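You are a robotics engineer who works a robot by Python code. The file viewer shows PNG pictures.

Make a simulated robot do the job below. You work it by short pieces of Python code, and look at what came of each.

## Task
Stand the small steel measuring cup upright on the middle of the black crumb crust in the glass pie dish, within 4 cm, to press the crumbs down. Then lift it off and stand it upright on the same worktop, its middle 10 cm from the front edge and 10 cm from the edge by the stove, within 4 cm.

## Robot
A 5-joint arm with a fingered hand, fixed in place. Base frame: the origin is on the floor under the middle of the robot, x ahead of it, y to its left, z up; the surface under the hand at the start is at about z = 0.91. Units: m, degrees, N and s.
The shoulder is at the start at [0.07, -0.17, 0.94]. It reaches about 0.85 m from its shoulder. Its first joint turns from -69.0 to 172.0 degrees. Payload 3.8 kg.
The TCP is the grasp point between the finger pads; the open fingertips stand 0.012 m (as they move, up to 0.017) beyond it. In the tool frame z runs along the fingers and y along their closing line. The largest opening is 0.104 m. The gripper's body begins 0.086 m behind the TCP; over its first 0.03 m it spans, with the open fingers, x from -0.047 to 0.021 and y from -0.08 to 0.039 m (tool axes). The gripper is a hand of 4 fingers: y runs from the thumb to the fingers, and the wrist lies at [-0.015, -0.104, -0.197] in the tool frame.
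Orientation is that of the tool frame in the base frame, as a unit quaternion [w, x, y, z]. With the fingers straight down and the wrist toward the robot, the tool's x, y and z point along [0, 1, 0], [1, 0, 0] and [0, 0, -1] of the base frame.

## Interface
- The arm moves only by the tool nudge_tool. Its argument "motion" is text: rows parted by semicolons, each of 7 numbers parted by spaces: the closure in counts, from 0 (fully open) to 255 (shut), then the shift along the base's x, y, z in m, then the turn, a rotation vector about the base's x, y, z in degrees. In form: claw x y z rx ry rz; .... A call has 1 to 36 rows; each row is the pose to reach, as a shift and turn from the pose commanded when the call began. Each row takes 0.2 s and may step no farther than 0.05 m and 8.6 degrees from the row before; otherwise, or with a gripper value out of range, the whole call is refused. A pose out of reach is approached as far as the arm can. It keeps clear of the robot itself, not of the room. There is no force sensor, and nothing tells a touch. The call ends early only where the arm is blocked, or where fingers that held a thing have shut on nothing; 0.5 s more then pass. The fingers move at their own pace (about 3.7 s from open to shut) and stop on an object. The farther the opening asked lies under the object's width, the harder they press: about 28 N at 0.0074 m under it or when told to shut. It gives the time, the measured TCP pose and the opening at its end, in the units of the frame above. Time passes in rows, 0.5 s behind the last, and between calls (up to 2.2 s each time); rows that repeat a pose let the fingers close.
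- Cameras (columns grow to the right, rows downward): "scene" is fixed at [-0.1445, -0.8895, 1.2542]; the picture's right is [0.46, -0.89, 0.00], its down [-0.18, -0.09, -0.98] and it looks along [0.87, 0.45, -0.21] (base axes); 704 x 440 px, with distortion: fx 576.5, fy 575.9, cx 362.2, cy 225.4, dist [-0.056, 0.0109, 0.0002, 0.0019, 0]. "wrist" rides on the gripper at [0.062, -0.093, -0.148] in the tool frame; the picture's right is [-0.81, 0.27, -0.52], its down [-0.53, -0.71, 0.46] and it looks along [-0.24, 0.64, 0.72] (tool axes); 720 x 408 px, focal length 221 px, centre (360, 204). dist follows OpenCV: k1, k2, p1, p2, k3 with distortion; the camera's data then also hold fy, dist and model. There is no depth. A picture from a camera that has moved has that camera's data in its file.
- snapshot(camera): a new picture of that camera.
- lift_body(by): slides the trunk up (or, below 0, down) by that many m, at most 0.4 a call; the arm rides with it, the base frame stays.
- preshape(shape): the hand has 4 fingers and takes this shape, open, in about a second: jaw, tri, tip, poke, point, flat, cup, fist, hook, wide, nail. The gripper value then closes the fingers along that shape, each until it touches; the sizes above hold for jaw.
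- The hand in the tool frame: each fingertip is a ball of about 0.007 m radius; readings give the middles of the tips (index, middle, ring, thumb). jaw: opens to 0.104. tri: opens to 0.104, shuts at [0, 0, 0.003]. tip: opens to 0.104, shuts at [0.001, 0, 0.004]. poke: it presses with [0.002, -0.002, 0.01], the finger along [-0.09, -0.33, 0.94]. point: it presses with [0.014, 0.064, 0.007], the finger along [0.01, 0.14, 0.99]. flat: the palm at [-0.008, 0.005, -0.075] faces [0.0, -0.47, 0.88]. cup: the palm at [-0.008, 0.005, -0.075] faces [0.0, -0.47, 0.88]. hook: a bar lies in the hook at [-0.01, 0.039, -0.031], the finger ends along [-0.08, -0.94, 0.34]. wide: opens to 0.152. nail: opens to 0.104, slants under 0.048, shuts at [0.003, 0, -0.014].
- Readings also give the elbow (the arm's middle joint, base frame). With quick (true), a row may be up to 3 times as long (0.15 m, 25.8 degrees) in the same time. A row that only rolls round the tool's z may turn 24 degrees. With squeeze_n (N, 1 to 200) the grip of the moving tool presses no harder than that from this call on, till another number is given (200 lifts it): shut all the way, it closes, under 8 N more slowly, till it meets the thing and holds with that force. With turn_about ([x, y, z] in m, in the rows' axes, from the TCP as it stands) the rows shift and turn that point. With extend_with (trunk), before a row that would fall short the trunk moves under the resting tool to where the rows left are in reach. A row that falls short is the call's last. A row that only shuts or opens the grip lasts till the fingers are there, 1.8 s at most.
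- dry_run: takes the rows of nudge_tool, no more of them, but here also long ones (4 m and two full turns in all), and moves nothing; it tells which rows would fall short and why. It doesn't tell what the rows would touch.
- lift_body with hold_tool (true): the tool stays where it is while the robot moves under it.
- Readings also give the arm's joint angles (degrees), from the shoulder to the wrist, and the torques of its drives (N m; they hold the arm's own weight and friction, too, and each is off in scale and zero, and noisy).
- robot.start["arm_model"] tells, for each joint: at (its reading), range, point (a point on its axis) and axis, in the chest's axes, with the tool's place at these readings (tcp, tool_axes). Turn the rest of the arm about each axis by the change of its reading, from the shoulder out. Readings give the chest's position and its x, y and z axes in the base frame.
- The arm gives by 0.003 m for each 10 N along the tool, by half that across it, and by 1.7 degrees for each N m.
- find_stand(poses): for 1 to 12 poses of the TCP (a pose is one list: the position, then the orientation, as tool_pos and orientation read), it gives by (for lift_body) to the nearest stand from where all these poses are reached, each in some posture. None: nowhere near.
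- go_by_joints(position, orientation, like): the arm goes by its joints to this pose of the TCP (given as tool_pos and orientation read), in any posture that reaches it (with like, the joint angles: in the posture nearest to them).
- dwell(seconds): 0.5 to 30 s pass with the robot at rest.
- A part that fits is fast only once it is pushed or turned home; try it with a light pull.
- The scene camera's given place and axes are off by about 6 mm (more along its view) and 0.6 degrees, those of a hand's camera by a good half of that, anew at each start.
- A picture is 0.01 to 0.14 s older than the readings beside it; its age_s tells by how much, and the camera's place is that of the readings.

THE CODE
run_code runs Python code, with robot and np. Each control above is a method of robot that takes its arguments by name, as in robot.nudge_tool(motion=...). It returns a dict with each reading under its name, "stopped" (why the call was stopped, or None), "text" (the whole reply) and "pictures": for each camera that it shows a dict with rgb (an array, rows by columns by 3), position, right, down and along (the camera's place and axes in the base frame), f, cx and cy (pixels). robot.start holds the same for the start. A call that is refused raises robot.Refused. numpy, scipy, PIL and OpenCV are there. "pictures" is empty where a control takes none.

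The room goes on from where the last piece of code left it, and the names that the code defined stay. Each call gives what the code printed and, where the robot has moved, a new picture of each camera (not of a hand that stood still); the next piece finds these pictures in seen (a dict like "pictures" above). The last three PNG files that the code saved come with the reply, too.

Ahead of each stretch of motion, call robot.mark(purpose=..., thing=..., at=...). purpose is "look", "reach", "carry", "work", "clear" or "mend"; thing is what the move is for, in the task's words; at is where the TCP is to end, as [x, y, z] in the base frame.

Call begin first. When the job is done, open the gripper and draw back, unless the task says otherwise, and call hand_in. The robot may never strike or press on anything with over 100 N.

Request:
begin()

```text
The code runs in /workdir/runs/start0.
t: 0.0
tool_pos: [0.5858, -0.1168, 1.2054]
orientation: [0.0, 0.707, 0.707, 0.0]
finger_gap: 0.1037
shape: jaw
fingertips: [[0.005, 0.0587, 0.0025], [-0.011, 0.0592, 0.0044], [-0.0283, 0.059, 0.0003], [-0.0004, -0.0594, 0.0021]]
joint angles: [127.0, -3.6, 0.0, 24.8, 0.0, -114.8, 3.7]
joint torques: [14.65, 0.47, -0.21, 3.33, -0.08, 0.66, -0.06]
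elbow: [0.3224, -0.1481, 1.1692]
trunk travel left (down, up): [-0.392, 0.548]
chest position: [-0.0007, -0.0001, 0.9388]
chest axes: [[1.0, -0.0002, -0.0001], [0.0002, 1.0, 0.0001], [0.0001, -0.0001, 1.0]]
at 0 s; pictures: scene, wrist
```

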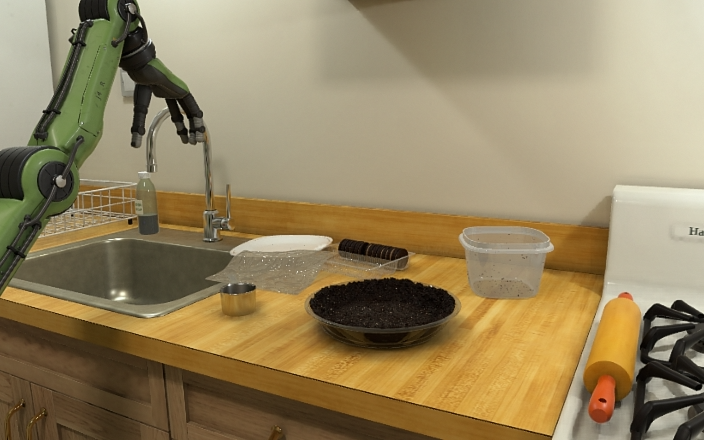

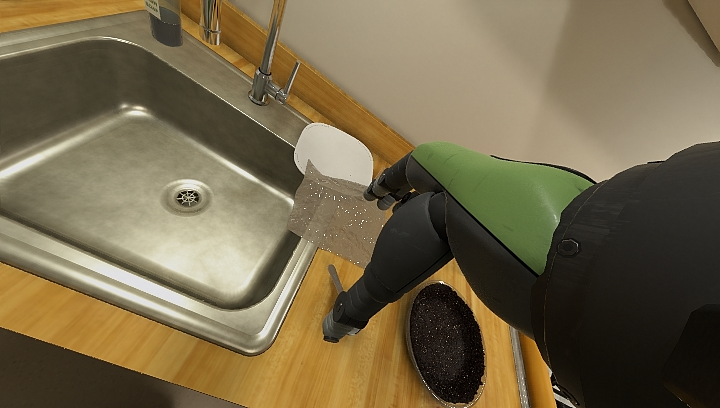

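```python
import cv2, json
from PIL import Image
s=robot.start
print({k:v for k,v in s.items() if k not in('pictures','text')})
for c,p in s['pictures'].items():
    print(c,{k:v for k,v in p.items() if k!='rgb'})
P0=s['pictures']
def crop(p,box,sc,name):
    im=Image.fromarray(np.asarray(p['rgb']).astype(np.uint8)).crop(box)
    im=im.resize((im.width*sc,im.height*sc),Image.BICUBIC); im.save(name)
crop(P0['scene'],(0,0,704,440),2,'a.png')
crop(P0['scene'],(195,260,285,330),12,'b.png')
crop(P0['wrist'],(280,230,520,408),5,'c.png')
```

```text
{'stopped': None, 't': 0.0, 'tool_pos': [0.5858, -0.1168, 1.2054], 'orientation': [0.0, 0.707, 0.707, 0.0], 'finger_gap': 0.1037, 'shape': 'jaw', 'fingertips': [[0.005, 0.0587, 0.0025], [-0.011, 0.0592, 0.0044], [-0.0283, 0.059, 0.0003], [-0.0004, -0.0594, 0.0021]], 'joint angles': [127.0, -3.6, 0.0, 24.8, 0.0, -114.8, 3.7], 'joint torques': [14.65, 0.47, -0.21, 3.33, -0.08, 0.66, -0.06], 'elbow': [0.3224, -0.1481, 1.1692], 'trunk travel left (down, up)': [-0.392, 0.548], 'chest position': [-0.0007, -0.0001, 0.9388], 'chest axes': [[1.0, -0.0002, -0.0001], [0.0002, 1.0, 0.0001], [0.0001, -0.0001, 1.0]], 'arm_model': {'at': [126.99, -3.64, 0.0, 24.78, 0.0, -114.77, 3.66], 'range': [[-66.0, 170.0], [-23.0, 147.0], [0.0, 0.0], [2.0, 144.0], [0.0, 0.0], [-115.0, 115.0], [-172.0, 172.0]], 'point': [[0.0699, -0.1003, 0.0001], [0.0699, -0.1695, 0.0001], [0.1511, -0.163, 0.0613], [0.3227, -0.1479, 0.2277], [0.3916, -0.1419, 0.2934], [0.4825, -0.1308, 0.4631], [0.5156, -0.1308, 0.4191]], 'axis': [[0.0, -1.0, 0.0001], [0.6018, -0.0001, -0.7987], [0.0, 0.0, 0.0], [0.0507, -0.998, 0.0383], [0.0, 0.0, 0.0], [0.0507, -0.998, 0.0383], [0.6019, -0.0001, -0.7986]], 'slides': [False, False, False, False, False, False, False], 'tcp': [0.587, -0.1158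, 0.2658], 'tool_axes': [[0.0003, 1.0, 0.0001], [1.0, -0.0003, 0.0001], [0.0001, 0.0001, -1.0]]}}
scene {'position': array([-0.1445, -0.8895,  1.2542]), 'right': array([ 0.4583, -0.8888,  0.    ]), 'down': array([-0.1826, -0.0941, -0.9787]), 'along': array([ 0.8698,  0.4485, -0.2054]), 'f': 576.5, 'cx': 362.2, 'cy': 225.4, 'fy': 575.9, 'dist': array([-0.056 ,  0.0109,  0.0002,  0.0019,  0.    ]), 'model': 'radial', 'age_s': 0.05}
wrist {'position': array([ 0.4941, -0.0526,  1.354 ]), 'right': array([ 0.2752, -0.8107,  0.5168]), 'down': array([-0.7132, -0.5326, -0.4556]), 'along': array([ 0.6446, -0.2432, -0.7248]), 'f': 221.0, 'cx': 360.0, 'cy': 204.0, 'age_s': 0.023}
at 0 s; pictures: a.png, b.png, c.png
```

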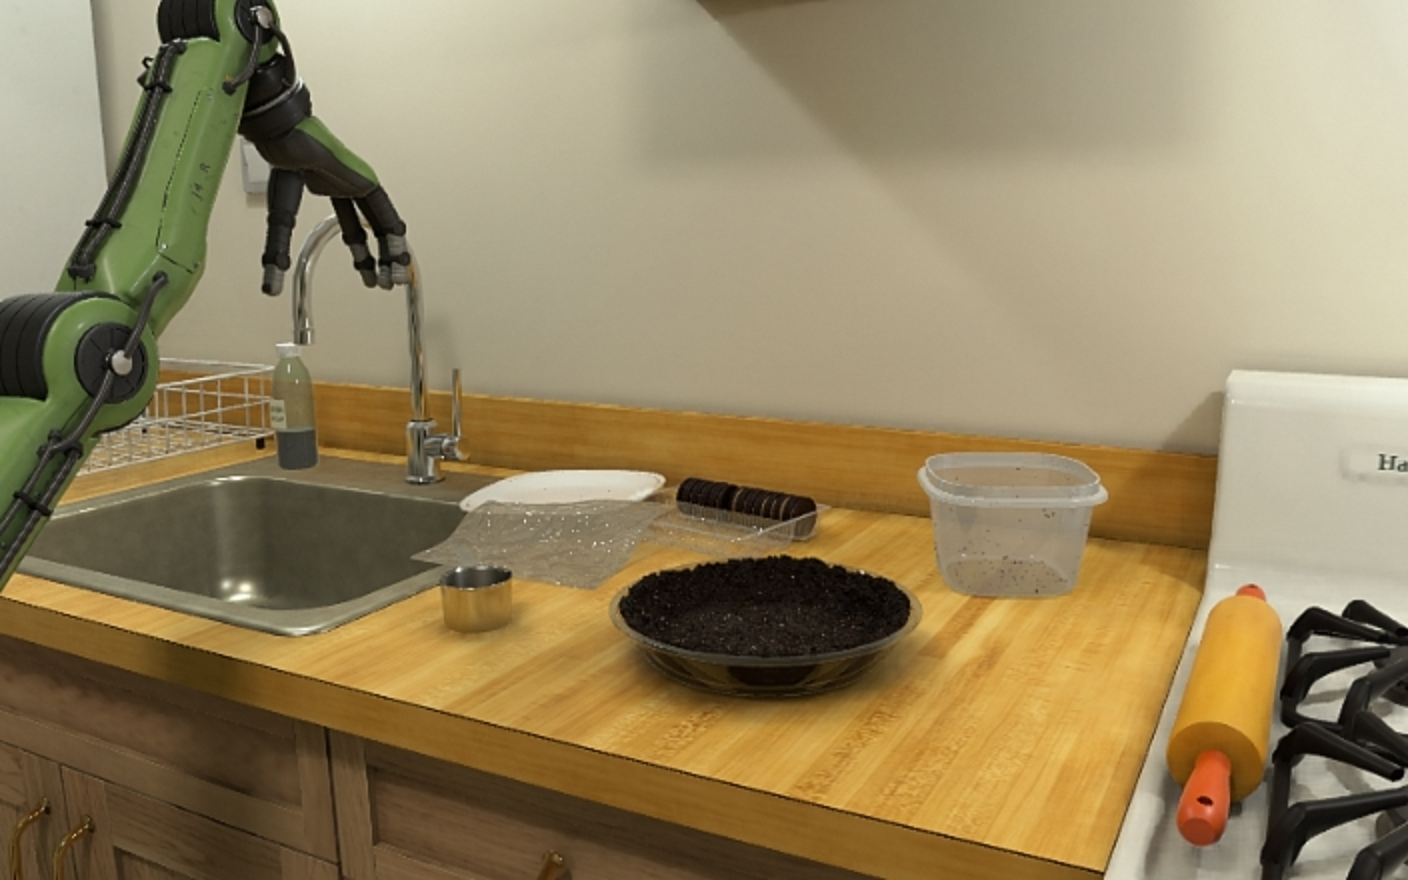

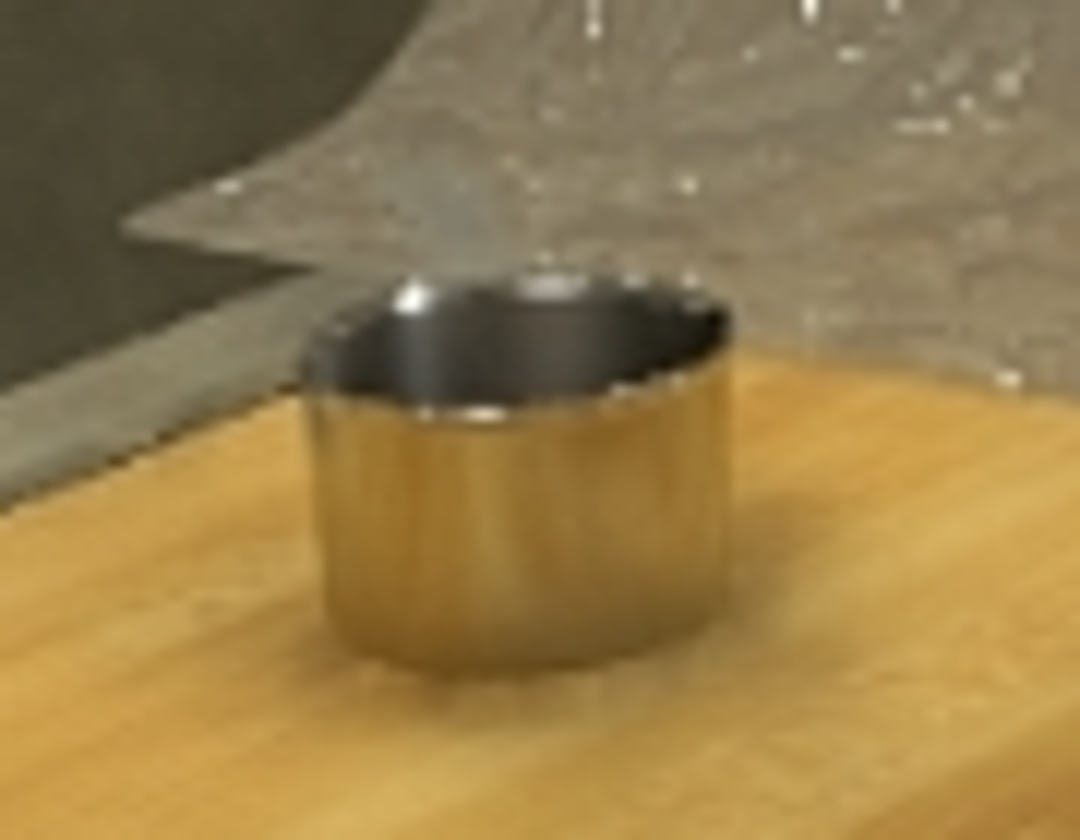

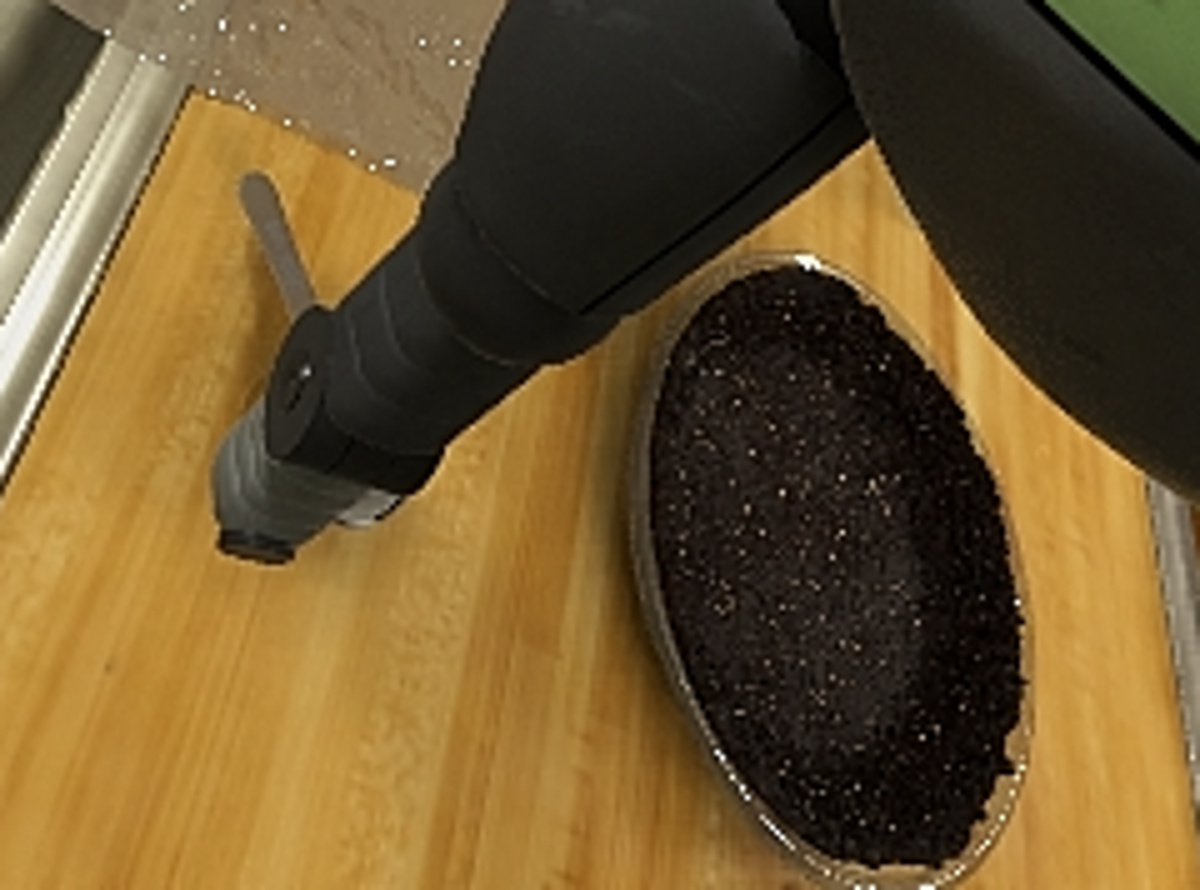

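```python
def ray(p,u,v):
    if 'dist' in p:
        K=np.array([[p['f'],0,p['cx']],[0,p['fy'],p['cy']],[0,0,1]])
        x,y=cv2.undistortPoints(np.array([[[u,v]]],float),K,np.array(p['dist']))[0,0]
    else:
        x,y=(u-p['cx'])/p['f'],(v-p['cy'])/p['f']
    d=np.array(p['along'])+x*np.array(p['right'])+y*np.array(p['down'])
    return np.array(p['position']),d/np.linalg.norm(d)
def onz(p,u,v,z):
    o,d=ray(p,u,v); return o+d*(z-o[2])/d[2]
def proj(p,X):
    X=np.atleast_2d(X)-p['position']
    x=X@p['right']/(X@p['along']); y=X@p['down']/(X@p['along'])
    if 'dist' in p:
        k1,k2,p1,p2,k3=p['dist']; r2=x*x+y*y; k=1+k1*r2+k2*r2*r2
        x,y=x*k+2*p1*x*y+p2*(r2+2*x*x), y*k+p1*(r2+2*y*y)+2*p2*x*y
    return np.c_[p['cx']+p['f']*x,p['cy']+p.get('fy',p['f'])*y]
def tri(*obs):
    A=np.zeros((3,3));b=np.zeros(3);R=[ray(*o) for o in obs]
    for o,d in R:
        M=np.eye(3)-np.outer(d,d);A+=M;b+=M@o
    X=np.linalg.solve(A,b)
    return X,[np.linalg.norm(np.cross(X-o,d)) for o,d in R]
S,W=P0['scene'],P0['wrist']
np.set_printoptions(precision=4,suppress=True)
print('handle tip',tri((S,195+440/12,260+150/12),(W,280+255/5,230+178/5)))
for z in(.90,.91,.92):
  print(z,'cup base front',onz(S,195+520/12,260+677/12,z))
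  print('front edge',[onz(S,u/2,v/2,z) for u,v in[(0,597),(400,700),(800,800),(1104,873)]])
  print('stove edge',[onz(S,u/2,v/2,z) for u,v in[(1104,873),(1160,700),(1205,552)]])
  print('wrist front',[onz(W,u,v,z) for u,v in[(0,327),(240,406)]])
crop(S,(290,260,480,360),7,'a.png')
crop(S,(400,260,704,440),5,'b.png')
crop(W,(0,0,720,408),2,'c.png')
```

```text
handle tip (array([ 0.6798, -0.182 ,  0.9395]), [np.float64(0.001183960209655069), np.float64(0.0011839602096552064)])
0.9 cup base front [ 0.5837 -0.2754  0.9   ]
front edge [array([0.4416, 0.1853, 0.9   ]), array([ 0.4474, -0.3142,  0.9   ]), array([ 0.4493, -0.6353,  0.9   ]), array([ 0.4503, -0.816 ,  0.9   ])]
stove edge [array([ 0.4503, -0.816 ,  0.9   ]), array([ 0.7046, -0.8138,  0.9   ]), array([ 1.1241, -0.8084,  0.9   ])]
wrist front [array([0.4441, 0.1422, 0.9   ]), array([ 0.4441, -0.1451,  0.9   ])]
0.91 cup base front [ 0.5632 -0.2927  0.91  ]
front edge [array([0.425, 0.155, 0.91 ]), array([ 0.4307, -0.3304,  0.91  ]), array([ 0.4326, -0.6425,  0.91  ]), array([ 0.4335, -0.8181,  0.91  ])]
stove edge [array([ 0.4335, -0.8181,  0.91  ]), array([ 0.6806, -0.816 ,  0.91  ]), array([ 1.0883, -0.8107,  0.91  ])]
wrist front [array([0.4452, 0.1379, 0.91  ]), array([ 0.4452, -0.1431,  0.91  ])]
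0.92 cup base front [ 0.5426 -0.3101  0.92  ]
front edge [array([0.4085, 0.1246, 0.92  ]), array([ 0.414 , -0.3467,  0.92  ]), array([ 0.4158, -0.6496,  0.92  ]), array([ 0.4168, -0.8202,  0.92  ])]
stove edge [array([ 0.4168, -0.8202,  0.92  ]), array([ 0.6567, -0.8181,  0.92  ]), array([ 1.0525, -0.813 ,  0.92  ])]
wrist front [array([0.4463, 0.1336, 0.92  ]), array([ 0.4463, -0.1411,  0.92  ])]
at 0 s; pictures: a.png, b.png, c.png
```

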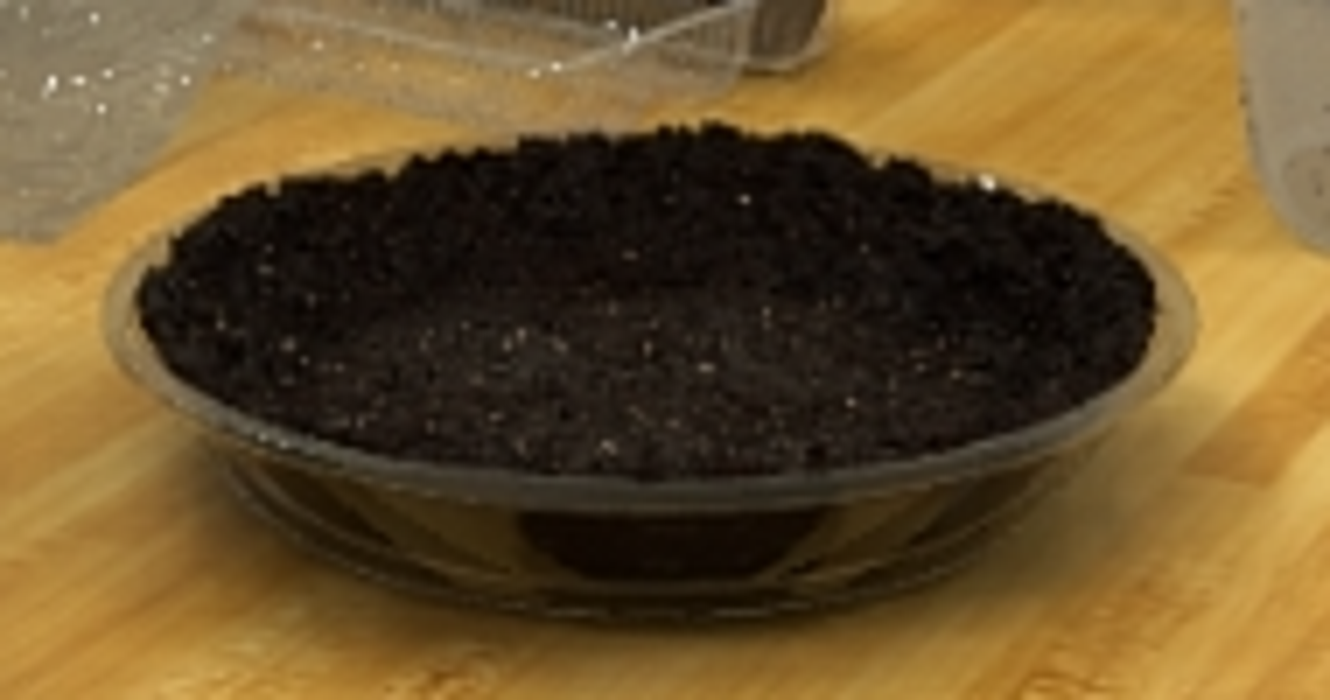

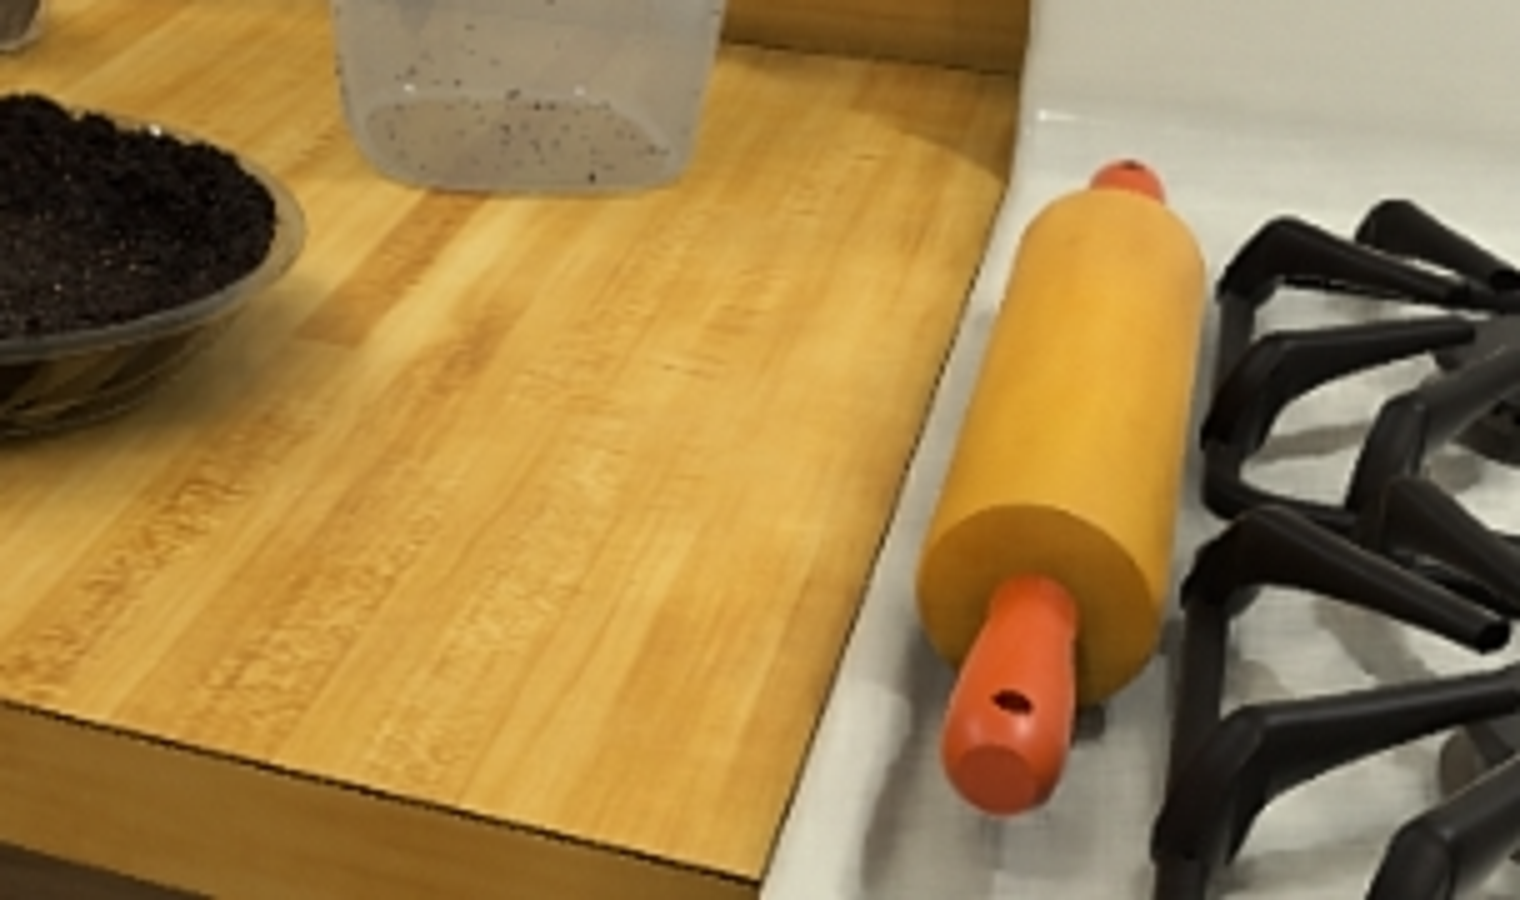

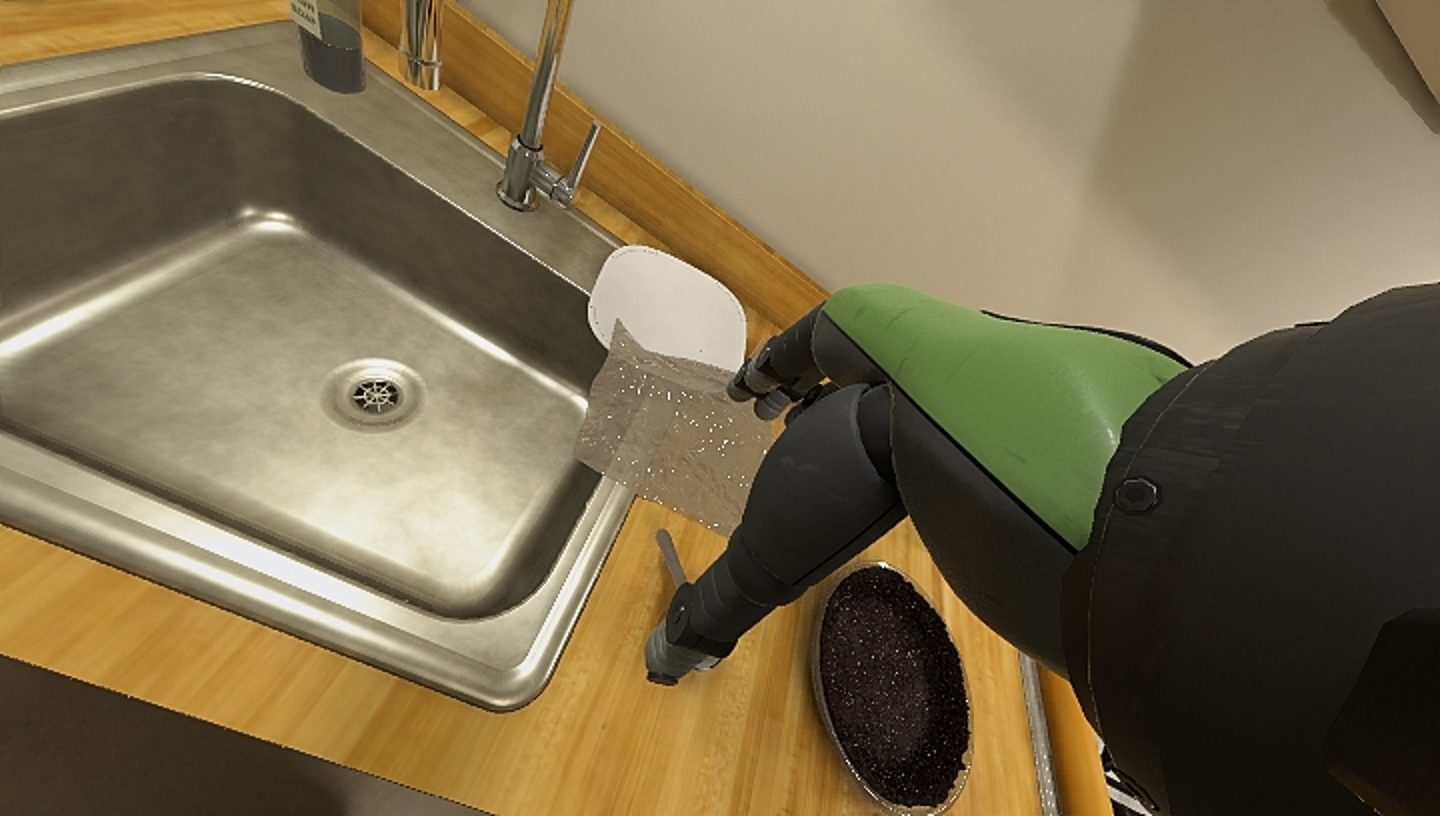

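```python
from scipy.optimize import least_squares
from scipy.spatial.transform import Rotation as Rot
dS=np.array([(100,315),(130,378),(200,430),(300,470),(450,502),(650,514),(850,495),(1000,457),(1130,402),(1197,320),(1165,250),(140,250)])/7+[290,260]-0.5
dW=np.array([(630,480),(650,370),(700,282),(780,252),(860,280),(950,390),(1010,530),(1033,690),(1015,810),(960,875),(830,880),(740,795),(680,700),(640,580)])/5+[280,230]-0.5
def circ(p,pts,c,r): return np.array([np.linalg.norm(onz(p,u,v,c[2])[:2]-c[:2])-r for u,v in pts])
f=least_squares(lambda x:np.r_[circ(S,dS,x[:3],x[3]),circ(W,dW,x[:3],x[3])],[.65,-.5,.95,.12]);print('dish',f.x,np.abs(f.fun).max())
for z in(.94,.95,.96):
  for p,d in((S,dS),(W,dW)):
    f=least_squares(lambda x:circ(p,d,np.r_[x[:2],z],x[2]),[.65,-.5,.12]);print(z,f.x,np.abs(f.fun).max())
cr=np.array([(303,365),(340,398),(480,415),(620,393),(700,365),(733,325),(690,285),(550,274),(410,292),(340,325)])/12+[195,260]-.5
cb=np.array([(330,630),(400,665),(500,678),(600,668),(700,628),(730,595)])/12+[195,260]-.5
for z in(.9,.905,.91):
    f=least_squares(lambda x:np.r_[circ(S,cr,np.r_[x[:2],z+x[3]],x[2]),circ(S,cb,np.r_[x[:2],z],x[4])],[.6,-.27,.03,.04,.03]);print('cup',z,f.x,np.abs(f.fun).max())
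def Rq(q): return Rot.from_quat([q[1],q[2],q[3],q[0]])
def tips(r): return np.array(r['tool_pos'])+Rq(r['orientation']).apply(r['fingertips'])
def over(p,pts,box,sc,name):
    im=Image.fromarray(np.asarray(p['rgb']).astype(np.uint8)).crop(box)
    im=np.array(im.resize((im.width*sc,im.height*sc),Image.BICUBIC))
    for u,v in proj(p,pts):
        cv2.circle(im,(int((u+.5-box[0])*sc),int((v+.5-box[1])*sc)),3,(255,0,0),-1)
    Image.fromarray(im).save(name)
over(S,tips(s),(110,90,230,170),10,'a.png')
over(W,tips(s),(300,160,440,360),5,'b.png')
```

```text
dish [ 0.6619 -0.5127  0.9417  0.1285] 0.006944043645424128
0.94 [ 0.6604 -0.5092  0.1267] 0.004931093001982037
0.94 [ 0.6657 -0.5172  0.1295] 0.00364194322253919
0.95 [ 0.6348 -0.5213  0.1227] 0.00477414894596756
0.95 [ 0.6616 -0.506   0.1263] 0.0035539735544176942
0.96 [ 0.6092 -0.5334  0.1186] 0.004617210238169481
0.96 [ 0.6574 -0.4947  0.1232] 0.0034660038888743305
cup 0.9 [ 0.6088 -0.2562  0.0316  0.041   0.0287] 0.0026423925625580907
cup 0.905 [ 0.5982 -0.2651  0.0312  0.0404  0.0283] 0.002605090901077821
cup 0.91 [ 0.5875 -0.2741  0.0308  0.0398  0.0279] 0.002567790730231643
at 0 s; pictures: a.png, b.png
```

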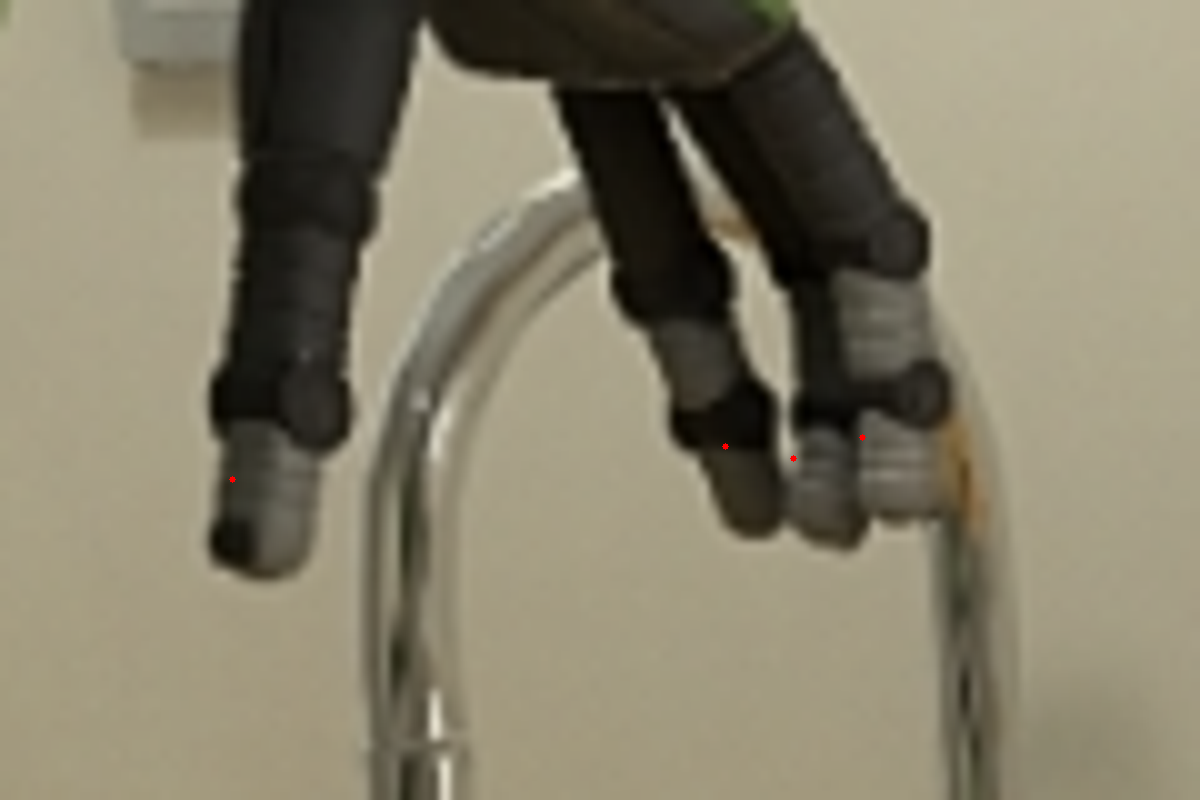

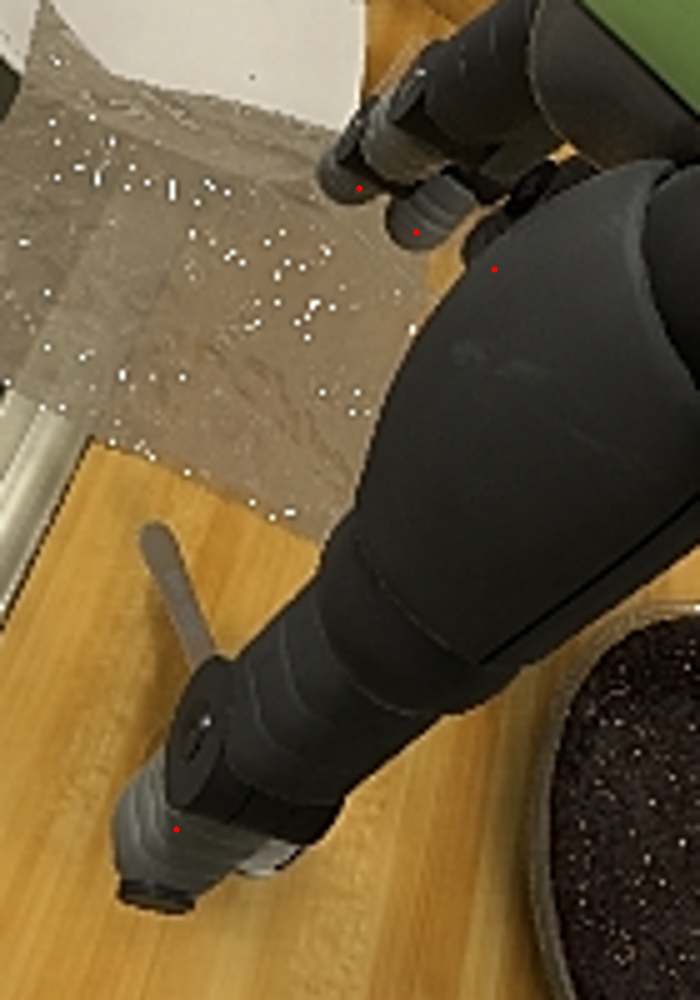

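```python
def adj(p,x):
    q=dict(p);B=np.array([p['right'],p['down'],p['along']]).T
    B2=B@Rot.from_rotvec(x[:3]).as_matrix()
    q['right'],q['down'],q['along']=B2.T;q['position']=p['position']+B@x[3:6];return q
tS=np.array([(745,499),(827,510),(898,482),(265,537)])/10+[110,90]-.5
tW=np.array([(348,175),(415,220)])/5+[300,160]-.5
feS=np.array([(0,597),(400,700)])/2-.5
feS=np.r_[feS,np.array([(0,703),(758,883)])/5+[400,260]-.5]
seS=np.array([(758,883),(880,545),(1005,195)])/5+[400,260]-.5
feW=np.array([(0,655),(505,815)])/2-.5
seW=np.array([(1020,655),(1043,812)])/2-.5
def res(x):
    s_,w_=adj(S,x[:6]),adj(W,x[6:12]);z,xf,ys=x[12:15];d=x[15:19]
    r=[x[:3]/.007,x[3:6]/.005,x[6:9]/.004,x[9:12]/.003,[(z-.91)/.004]]
    r.append((proj(s_,tips(s))-tS).ravel()/1.2)
    r.append((proj(w_,tips(s)[:2])-tW).ravel()/1.5)
    r.append([(onz(s_,u,v,z)[0]-xf)/.002 for u,v in feS]);r.append([(onz(w_,u,v,z)[0]-xf)/.002 for u,v in feW])
    r.append([(onz(s_,u,v,z)[1]-ys)/.002 for u,v in seS]);r.append([(onz(w_,u,v,z)[1]-ys)/.008 for u,v in seW])
    r.append(circ(s_,dS,d[:3],d[3])/.003);r.append(circ(w_,dW,d[:3],d[3])/.003)
    r.append([tri((s_,194.5+440/12,259.5+150/12),(w_,279.5+255/5,229.5+178/5))[1][0]/.0015])
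    return np.concatenate(r)
f=least_squares(res,np.r_[np.zeros(12),.91,.445,-.81,.66,-.51,.95,.125]);cal=f.x;print(cal,f.cost)
S1,W1=adj(S,cal[:6]),adj(W,cal[6:12]);z=cal[12]
f=least_squares(lambda x:np.r_[circ(S1,cr,np.r_[x[:2],z+x[3]],x[2]),circ(S1,cb,np.r_[x[:2],z],x[4])],[.6,-.27,.03,.04,.03]);print('cup',z,f.x);cup=f.x
print(tri((S1,194.5+440/12,259.5+150/12),(W1,279.5+255/5,229.5+178/5)))
def ring(c,r,n=24): t=np.linspace(0,2*np.pi,n,endpoint=False);return np.array(c)+np.c_[r*np.cos(t),r*np.sin(t),0*t]
over(W1,ring([cup[0],cup[1],z+cup[3]],cup[2]),(300,240,400,360),8,'a.png')
AM=s['arm_model'];J=[0,1,3,5,6]
def fk(q5,h=0,allp=False):
    q=np.zeros(7);q[J]=q5
    R=np.eye(3);t=np.zeros(3);pts=[]
    for j in J:
        a=np.array(AM['axis'][j]);p=np.array(AM['point'][j])
        pts.append(R@p+t)
        Rj=Rot.from_rotvec(a/np.linalg.norm(a)*np.radians(q[j]-AM['at'][j])).as_matrix()
        t=t+R@(p-Rj@p);R=R@Rj
    o=np.array(s['chest position'])+[0,0,h]
    out=(R@AM['tcp']+t+o,R@np.array(AM['tool_axes']).T)
    return out+(np.array(pts)+o,) if allp else out
lo=np.r_[[AM['range'][j][0] for j in J],-.39];hi=np.r_[[AM['range'][j][1] for j in J],.548]
R0=np.array([[0,1,0],[1,0,0],[0,0,-1.]]).T
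def Rz(a): return Rot.from_euler('z',a,degrees=True).as_matrix()
def ik6(p,R,n=12):
    rng=np.random.default_rng(0);out=[]
    for i in range(n):
        def e(x):
            P,Q=fk(x[:5],x[5]);return np.r_[(P-p)*3,Rot.from_matrix(Q@R.T).as_rotvec()]
        f=least_squares(e,rng.uniform(lo,hi),bounds=(lo,hi),x_scale=[50]*5+[.3],max_nfev=60)
        if f.cost<1e-6 and not any(np.abs(f.x-o).max()<1 for o in out): out.append(f.x)
    return out
for nm,p in(('cup',[.607,-.253,.93]),('dish',[.66,-.505,.945]),('end',[.545,-.71,.93])):
    for yaw in(0,-15,-30,-45,-60,-75,-90):
        print(nm,yaw,[np.round(o,2) for o in ik6(np.array(p),Rz(yaw)@R0,5)])
```

```text
[ 0.0018 -0.0065  0.006   0.0012 -0.0054  0.0004 -0.0014 -0.0024  0.006
  0.0011  0.0023  0.0001  0.909   0.4447 -0.8114  0.6574 -0.5054  0.9476
  0.126 ] 12.751499095582917
cup 0.9089645888262943 [ 0.6059 -0.2513  0.0318  0.0409  0.0286]
(array([ 0.6731, -0.178 ,  0.9506]), [np.float64(0.0017537543264369655), np.float64(0.0017537543264368489)])
cup 0 []
cup -15 [array([ 21.12,   9.26,  75.38, -60.64,  14.46,   0.49])]
cup -30 []
cup -45 []
cup -60 []
cup -75 []
cup -90 []
dish 0 []
dish -15 [array([110.92,  31.13,   7.49, -79.97, -17.86,  -0.02])]
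dish -30 [array([ 91.18,  30.8 ,  39.07, -93.1 ,  -1.  ,   0.01])]
dish -45 [array([ 50.71,  27.  ,  30.26, -50.67,  28.54,   0.43]), array([ 67.75,  31.43,  56.22, -91.54,  19.16,   0.14])]
dish -60 []
dish -75 []
dish -90 []
end 0 []
end -15 []
end -30 []
end -45 [array([ 94.91,  50.11,  13.98, -70.3 ,  -6.27,   0.09])]
end -60 [array([ 79.18,  49.47,  29.07, -75.79,  13.72,   0.12])]
end -75 []
end -90 []
at 0 s; pictures: a.png
```

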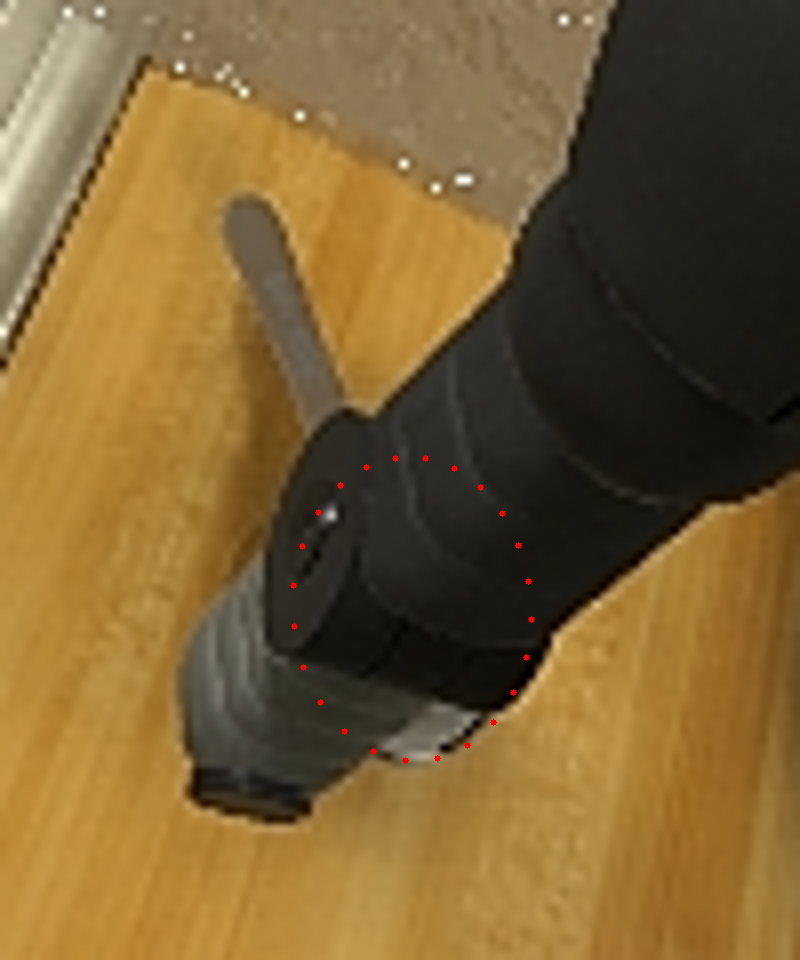

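```python
def ik5(p,h,q0=(90,20,50,-100,0),up=np.array([0,0,-1.])):
    def e(x):
        P,Q=fk(x,h);return np.r_[(P-p)*3,(Q@up-[0,0,1])]
    f=least_squares(e,np.clip(q0,lo[:5]+.1,hi[:5]-.1),bounds=(lo[:5],hi[:5]),x_scale=50)
    P,Q,pts=fk(f.x,h,True)
    return f.x,np.degrees(np.arctan2(Q[1,1],Q[0,1])),np.linalg.norm(f.fun),pts
keys={'start':s['tool_pos'],'abv':[.606,-.25,1.03],'cup':[.606,-.25,.932],'cupup':[.606,-.25,1.0],'dishup':[.657,-.505,1.01],'dish':[.657,-.505,.945],'endup':[.545,-.711,1.05],'end':[.545,-.711,.932]}
for h in(0,.05,.1,.15,.2,.25):
    print(h)
    for k,p in keys.items():
        q,y,e,pts=ik5(np.array(p),h);print('  ',k,q.round(1),round(y,1),round(e,4),pts[2].round(3))
def quat(R): x=Rot.from_matrix(R).as_quat();return [x[3],x[0],x[1],x[2]]
```

```text
0
   start [ 127.2   -3.6   24.4 -114.7    3.6] -0.0 0.0 [ 0.321 -0.148  1.168]
   abv [  96.4    9.7   55.1 -115.    -2.8] -7.4 0.1699 [ 0.399 -0.227  1.005]
   cup [  73.1   10.4   81.4 -115.     3.8] -12.9 0.1718 [ 0.397 -0.231  0.87 ]
   cupup [  89.1    9.9   63.5 -115.    -0.8] -9.2 0.1829 [ 0.404 -0.228  0.963]
   dishup [109.8  30.6  17.4 -87.6 -16.1] -16.3 0.0358 [ 0.334 -0.342  1.066]
   dish [ 92.2  30.9  38.8 -93.7  -1.9] -29.4 0.0 [ 0.359 -0.344  0.98 ]
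   endup [110.7  48.5  26.5 -88.9 -22.2] -30.2 0.2052 [ 0.269 -0.424  1.046]
   end [101.   49.9  21.3 -80.1 -13.2] -39.1 0.067 [ 0.278 -0.429  1.01 ]
0.05
   start [ 121.4   -3.7   28.8 -115.     2.7] 1.0 0.0858 [ 0.343 -0.147  1.191]
   abv [  84.2   10.1   69.2 -115.     0.5] -10.4 0.1853 [ 0.405 -0.229  0.984]
   cup [  63.5   10.8   90.9 -115.     6.8] -14.9 0.134 [ 0.381 -0.233  0.867]
   cupup [  77.1   10.3   77.2 -115.     2.6] -12.0 0.1798 [ 0.401 -0.23   0.943]
   dishup [ 96.6  30.7  33.4 -92.2  -5.6] -26.1 0.0 [ 0.356 -0.343  1.052]
   dish [ 81.5  31.3  49.3 -95.2   7.4] -37.0 0.0 [ 0.36  -0.346  0.975]
   endup [106.7  49.2  24.6 -85.6 -18.9] -33.7 0.1408 [ 0.273 -0.427  1.081]
   end [ 96.6  50.1  18.6 -75.3  -8.2] -43.4 0.025 [ 0.282 -0.43   1.043]
0.1
   start [ 114.1   -3.9   35.2 -115.     1.6] 2.2 0.1616 [ 0.366 -0.146  1.204]
   abv [  72.7   10.5   81.8 -115.     3.9] -13.0 0.1707 [ 0.397 -0.231  0.968]
   cup [  55.6   11.1   97.5 -115.     9.6] -16.7 0.0788 [ 0.361 -0.235  0.875]
   cupup [  66.7   10.7   87.8 -115.     5.8] -14.2 0.1499 [ 0.387 -0.233  0.934]
   dishup [ 84.3  31.2  46.9 -95.1   4.9] -35.0 0.0 [ 0.361 -0.346  1.04 ]
   dish [ 73.1  31.6  54.9 -94.3  14.7] -42.3 0.0 [ 0.355 -0.348  0.983]
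   endup [102.6  49.8  22.3 -81.7 -14.8] -37.6 0.0848 [ 0.277 -0.429  1.116]
   end [ 86.2  49.7  23.7 -74.4   4.8] -53.5 0.0 [ 0.29  -0.429  1.054]
0.15
   start [ 104.    -4.2   45.9 -115.     0.2] 3.9 0.2205 [ 0.391 -0.145  1.2  ]
   abv [  63.2   10.8   91.2 -115.     6.9] -15.0 0.1321 [ 0.38  -0.233  0.965]
   cup [  49.1   11.4  102.  -115.    12.3] -18.5 0.0108 [ 0.34  -0.237  0.894]
   cupup [  58.3   11.    95.4 -115.     8.6] -16.0 0.1003 [ 0.368 -0.234  0.939]
   dishup [ 75.4  31.6  53.5 -94.7  12.6] -40.9 0.0 [ 0.357 -0.347  1.045]
   dish [ 66.1  31.6  57.7 -91.8  20.7] -46.1 0.0 [ 0.346 -0.348  0.999]
   endup [ 98.2  50.   19.6 -77.1 -10.1] -41.8 0.0388 [ 0.281 -0.43   1.15 ]
   end [ 75.2  49.3  30.  -74.7  18.8] -63.5 0.0 [ 0.291 -0.427  1.061]
0.2
   start [  90.2   -4.5   62.6 -115.    -1.4] 5.6 0.2514 [ 0.408 -0.143  1.17 ]
   abv [  55.3   11.1   97.7 -115.     9.7] -16.7 0.0763 [ 0.36  -0.235  0.974]
   cup [  42.5   11.4  102.8 -109.7   14. ] -19.0 0.0 [ 0.316 -0.237  0.914]
   cupup [  51.3   11.3  100.5 -115.    11.3] -17.8 0.0365 [ 0.348 -0.236  0.954]
   dishup [ 68.1  31.6  57.1 -92.7  19. ] -45.1 0.0 [ 0.348 -0.348  1.058]
   dish [ 60.1  31.3  58.4 -88.1  25.5] -48.7 0.0 [ 0.336 -0.346  1.02 ]
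   endup [ 93.6  50.1  16.7 -72.   -4.6] -46.3 0.0042 [ 0.285 -0.43   1.182]
   end [ 68.9  48.5  29.5 -71.2  26.6] -68.3 0.0 [ 0.29  -0.424  1.085]
0.25
   start [  76.1   -4.8   79.8 -115.    -2.7] 6.7 0.2457 [ 0.405 -0.141  1.136]
   abv [  48.9   11.4  102.1 -115.    12.4] -18.6 0.0079 [ 0.34  -0.237  0.992]
   cup [  36.4   11.3  101.7 -102.6   15.1] -18.9 0.0 [ 0.291 -0.236  0.938]
   cupup [  44.9   11.4  102.8 -112.    13.5] -19.0 0.0 [ 0.325 -0.237  0.974]
   dishup [ 61.8  31.4  58.4 -89.3  24.2] -48.0 0.0 [ 0.339 -0.347  1.078]
   dish [ 55.2  30.8  57.3 -83.1  29. ] -50.0 0.0 [ 0.326 -0.343  1.047]
   endup [ 78.3  49.5  28.9 -75.2  14.9] -60.8 0.0 [ 0.291 -0.428  1.173]
   end [ 65.5  47.4  24.9 -64.8  30.5] -69.9 0.0 [ 0.291 -0.42   1.121]
at 0 s; pictures: none, as the robot has not moved
```

```python
def upv(lean): a=np.radians(lean);return np.array([0,np.sin(a),-np.cos(a)])
def q5(r): return np.array(r['joint angles'])[J]
def hh(r): return r['chest position'][2]-s['chest position'][2]
cmdP=np.array(s['tool_pos']);cmdR=Rq(s['orientation']).as_matrix();cur=s
def plan(pts,leans,claws,verbose=True):
    h=hh(cur);q=q5(cur);off=np.array(cur['tool_pos'])-fk(q,h)[0];rows=[]
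    for p,l,c in zip(pts,np.broadcast_to(leans,len(pts)),np.broadcast_to(claws,len(pts))):
        q,y,e,jp=ik5(np.array(p)-off,h,q,upv(l));R=fk(q,h)[1]
        rv=Rot.from_matrix(R@cmdR.T).as_rotvec(degrees=True);d=np.array(p)-cmdP
        rows.append('%d %.4f %.4f %.4f %.2f %.2f %.2f'%(c,*d,*rv))
        if verbose: print(np.round(p,3),q.round(1),round(y,1),round(e,4),jp[2].round(2))
    return '; '.join(rows),np.array(p),R
def ease(n): t=np.arange(1,n+1)/n;return t*t*(3-2*t)
A=np.array([.59,-.1555,1.13])
for h in np.arange(0,.31,.05):
    q,y,e,jp=ik5(A+[.0005,.001,0],h,up=upv(17));print(h,q.round(1),round(y,2),round(e,4),jp[2])
t=ease(5)
m,pe,Re=plan(cmdP+np.outer(t,A-cmdP),17*t,0)
print(robot.dry_run(motion=m)['text'])
```

```text
0.0 [  99.    -0.1   71.5 -115.    -0.4] 0.49 0.1483 [ 0.4    -0.1687  1.0211]
0.05 [  87.7   -0.2   84.5 -115.    -0.4] 0.52 0.1692 [ 0.4097 -0.1684  1.0048]
0.1 [  77.1   -0.2   96.  -115.    -0.3] 0.45 0.1628 [ 0.4068 -0.1683  0.9921]
0.15000000000000002 [  67.8   -0.2  105.  -115.    -0.2] 0.34 0.134 [ 0.3948 -0.1685  0.9883]
0.2 [  59.8   -0.1  111.9 -115.    -0.1] 0.21 0.0876 [ 0.3776 -0.1688  0.9938]
0.25 [  52.9   -0.1  117.  -115.    -0. ] 0.07 0.0276 [ 0.3579 -0.1693  1.0078]
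0.30000000000000004 [  45.4   -0.   119.8 -111.2   -0. ] 0.01 0.0 [ 0.3318 -0.1695  1.0216]
[ 0.586 -0.121  1.198] [ 124.9   -3.3   28.3 -115.     2.9] 0.4 0.0249 [ 0.33 -0.15  1.16]
[ 0.587 -0.13   1.179] [ 119.6   -2.4   37.1 -115.     1.3] 1.1 0.08 [ 0.35 -0.16  1.13]
[ 0.589 -0.142  1.157] [ 111.2   -1.4   51.  -115.     0.1] 1.3 0.1287 [ 0.37 -0.16  1.09]
[ 0.59  -0.151  1.138] [ 102.5   -0.5   65.5 -115.    -0.4] 0.8 0.148 [ 0.39 -0.17  1.04]
[ 0.59  -0.156  1.13 ] [  98.8   -0.1   71.7 -115.    -0.4] 0.5 0.1491 [ 0.4  -0.17  1.02]
would fall short: row 1, 2, 3, 4, 5 (row 1: joint 4 at its end (1 is at the shoulder); short by 0.007 m and 1.0 degrees; the last pose is in reach with the trunk moved by -0.15 m; with extend_with the robot looks for a place from which the rows are in reach)
fingertips at the last pose, as now bent (base frame): [[0.647, -0.148, 1.146], [0.648, -0.165, 1.145], [0.647, -0.182, 1.149], [0.536, -0.155, 1.109]]
at 0 s; pictures: scene, wrist
```

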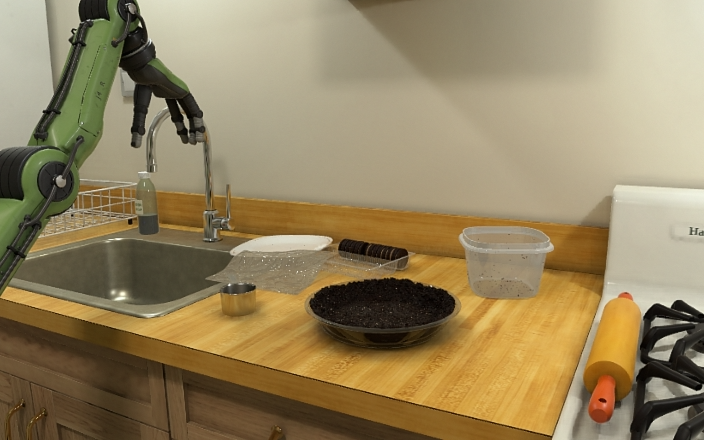

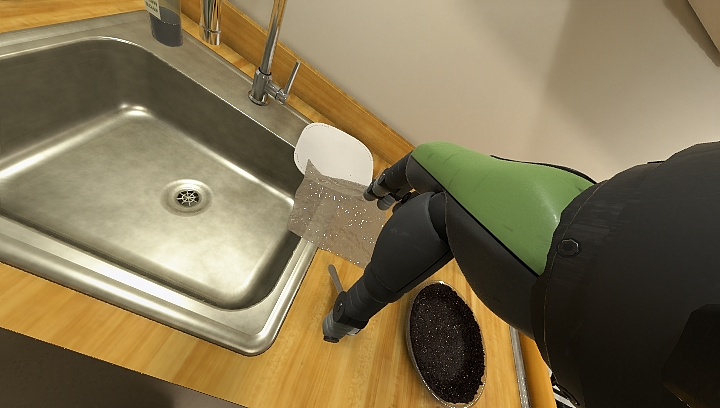

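```python
for x in(.63,.65,.67,.69):
  for l in(0,10,20):
    A=np.array([x,-.1555,1.10])
    o=[ik5(A+[.0005,.001,0],h,up=upv(l)) for h in np.arange(0,.31,.05)]
    print(x,l,[round(a[0][3]) for a in o],round(max(a[2] for a in o),4),round(min(a[3][2][2] for a in o),3))
print(tri((S1,151,171),(W1,211,42)),tri((S1,212,240),(W1,259,100)))
```

```text
0.63 0 [-115, -115, -115, -115, -115, -115, -114] 0.1269 1.045
0.63 10 [-115, -115, -115, -115, -115, -112, -107] 0.0922 1.004
0.63 20 [-115, -115, -115, -114, -110, -104, -98] 0.0378 0.969
0.65 0 [-115, -115, -115, -115, -115, -115, -110] 0.0674 1.055
0.65 10 [-115, -115, -115, -115, -113, -109, -104] 0.0336 1.012
0.65 20 [-113, -114, -113, -110, -106, -101, -95] 0.0 0.975
0.67 0 [-108, -114, -115, -115, -114, -111, -107] 0.0078 1.06
0.67 10 [-111, -113, -113, -112, -109, -105, -100] 0.0 1.019
0.67 20 [-109, -110, -109, -106, -103, -98, -92] 0.0 0.981
0.69 0 [-93, -107, -110, -111, -109, -107, -103] 0.0076 1.073
0.69 10 [-105, -108, -109, -108, -105, -102, -97] 0.0 1.03
0.69 20 [-104, -105, -104, -102, -99, -94, -89] 0.0 0.989
(array([0.8121, 0.1696, 1.1151]), [np.float64(0.0007213099705226949), np.float64(0.0007213099705226483)]) (array([1.0054, 0.1712, 0.9077]), [np.float64(0.00096340600773386), np.float64(0.0009634060077339203)])
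at 0 s; pictures: none, as the robot has not moved
```

```python
def planj(qe,n,claw,verbose=True):
    h=hh(cur);q0=q5(cur);off=np.array(cur['tool_pos'])-fk(q0,h)[0];rows=[]
    for t in ease(n):
        p,R,jp=fk(q0+(qe-q0)*t,h,True);p=p+off
        rv=Rot.from_matrix(R@cmdR.T).as_rotvec(degrees=True)
        rows.append('%d %.4f %.4f %.4f %.2f %.2f %.2f'%(claw,*(p-cmdP),*rv))
        if verbose:print(p.round(3),rv.round(1),jp[2].round(2))
    return '; '.join(rows),p,R
A=np.array([.675,-.1555,1.10])
qe=ik5(A,0,up=upv(10))[0];qe[1]=0;qe[4]=0;print(qe)
m,pe,Re=planj(qe,7,0)
print(robot.dry_run(motion=m)['text'])
```

```text
[ 100.0925    0.       56.5709 -109.6692    0.    ]
[ 0.592 -0.119  1.201] [ 0.1 -0.6 -0. ] [ 0.33 -0.15  1.16]
[ 0.609 -0.124  1.188] [ 0.3 -2.   0.1] [ 0.34 -0.15  1.14]
[ 0.629 -0.131  1.168] [ 0.5 -3.9  0.2] [ 0.36 -0.16  1.12]
[ 0.648 -0.139  1.146] [ 0.5 -6.1  0.2] [ 0.38 -0.16  1.09]
[ 0.663 -0.147  1.124] [ 0.3 -8.   0.1] [ 0.39 -0.17  1.06]
[ 0.672 -0.153  1.107] [ 0.1 -9.4  0. ] [ 0.4  -0.17  1.04]
[ 0.675 -0.155  1.101] [ -0. -10.  -0.] [ 0.4  -0.17  1.03]
every row is in reach
fingertips at the last pose, as now bent (base frame): [[0.733, -0.148, 1.108], [0.735, -0.165, 1.107], [0.734, -0.182, 1.111], [0.618, -0.154, 1.088]]
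at 0 s; pictures: scene, wrist
```

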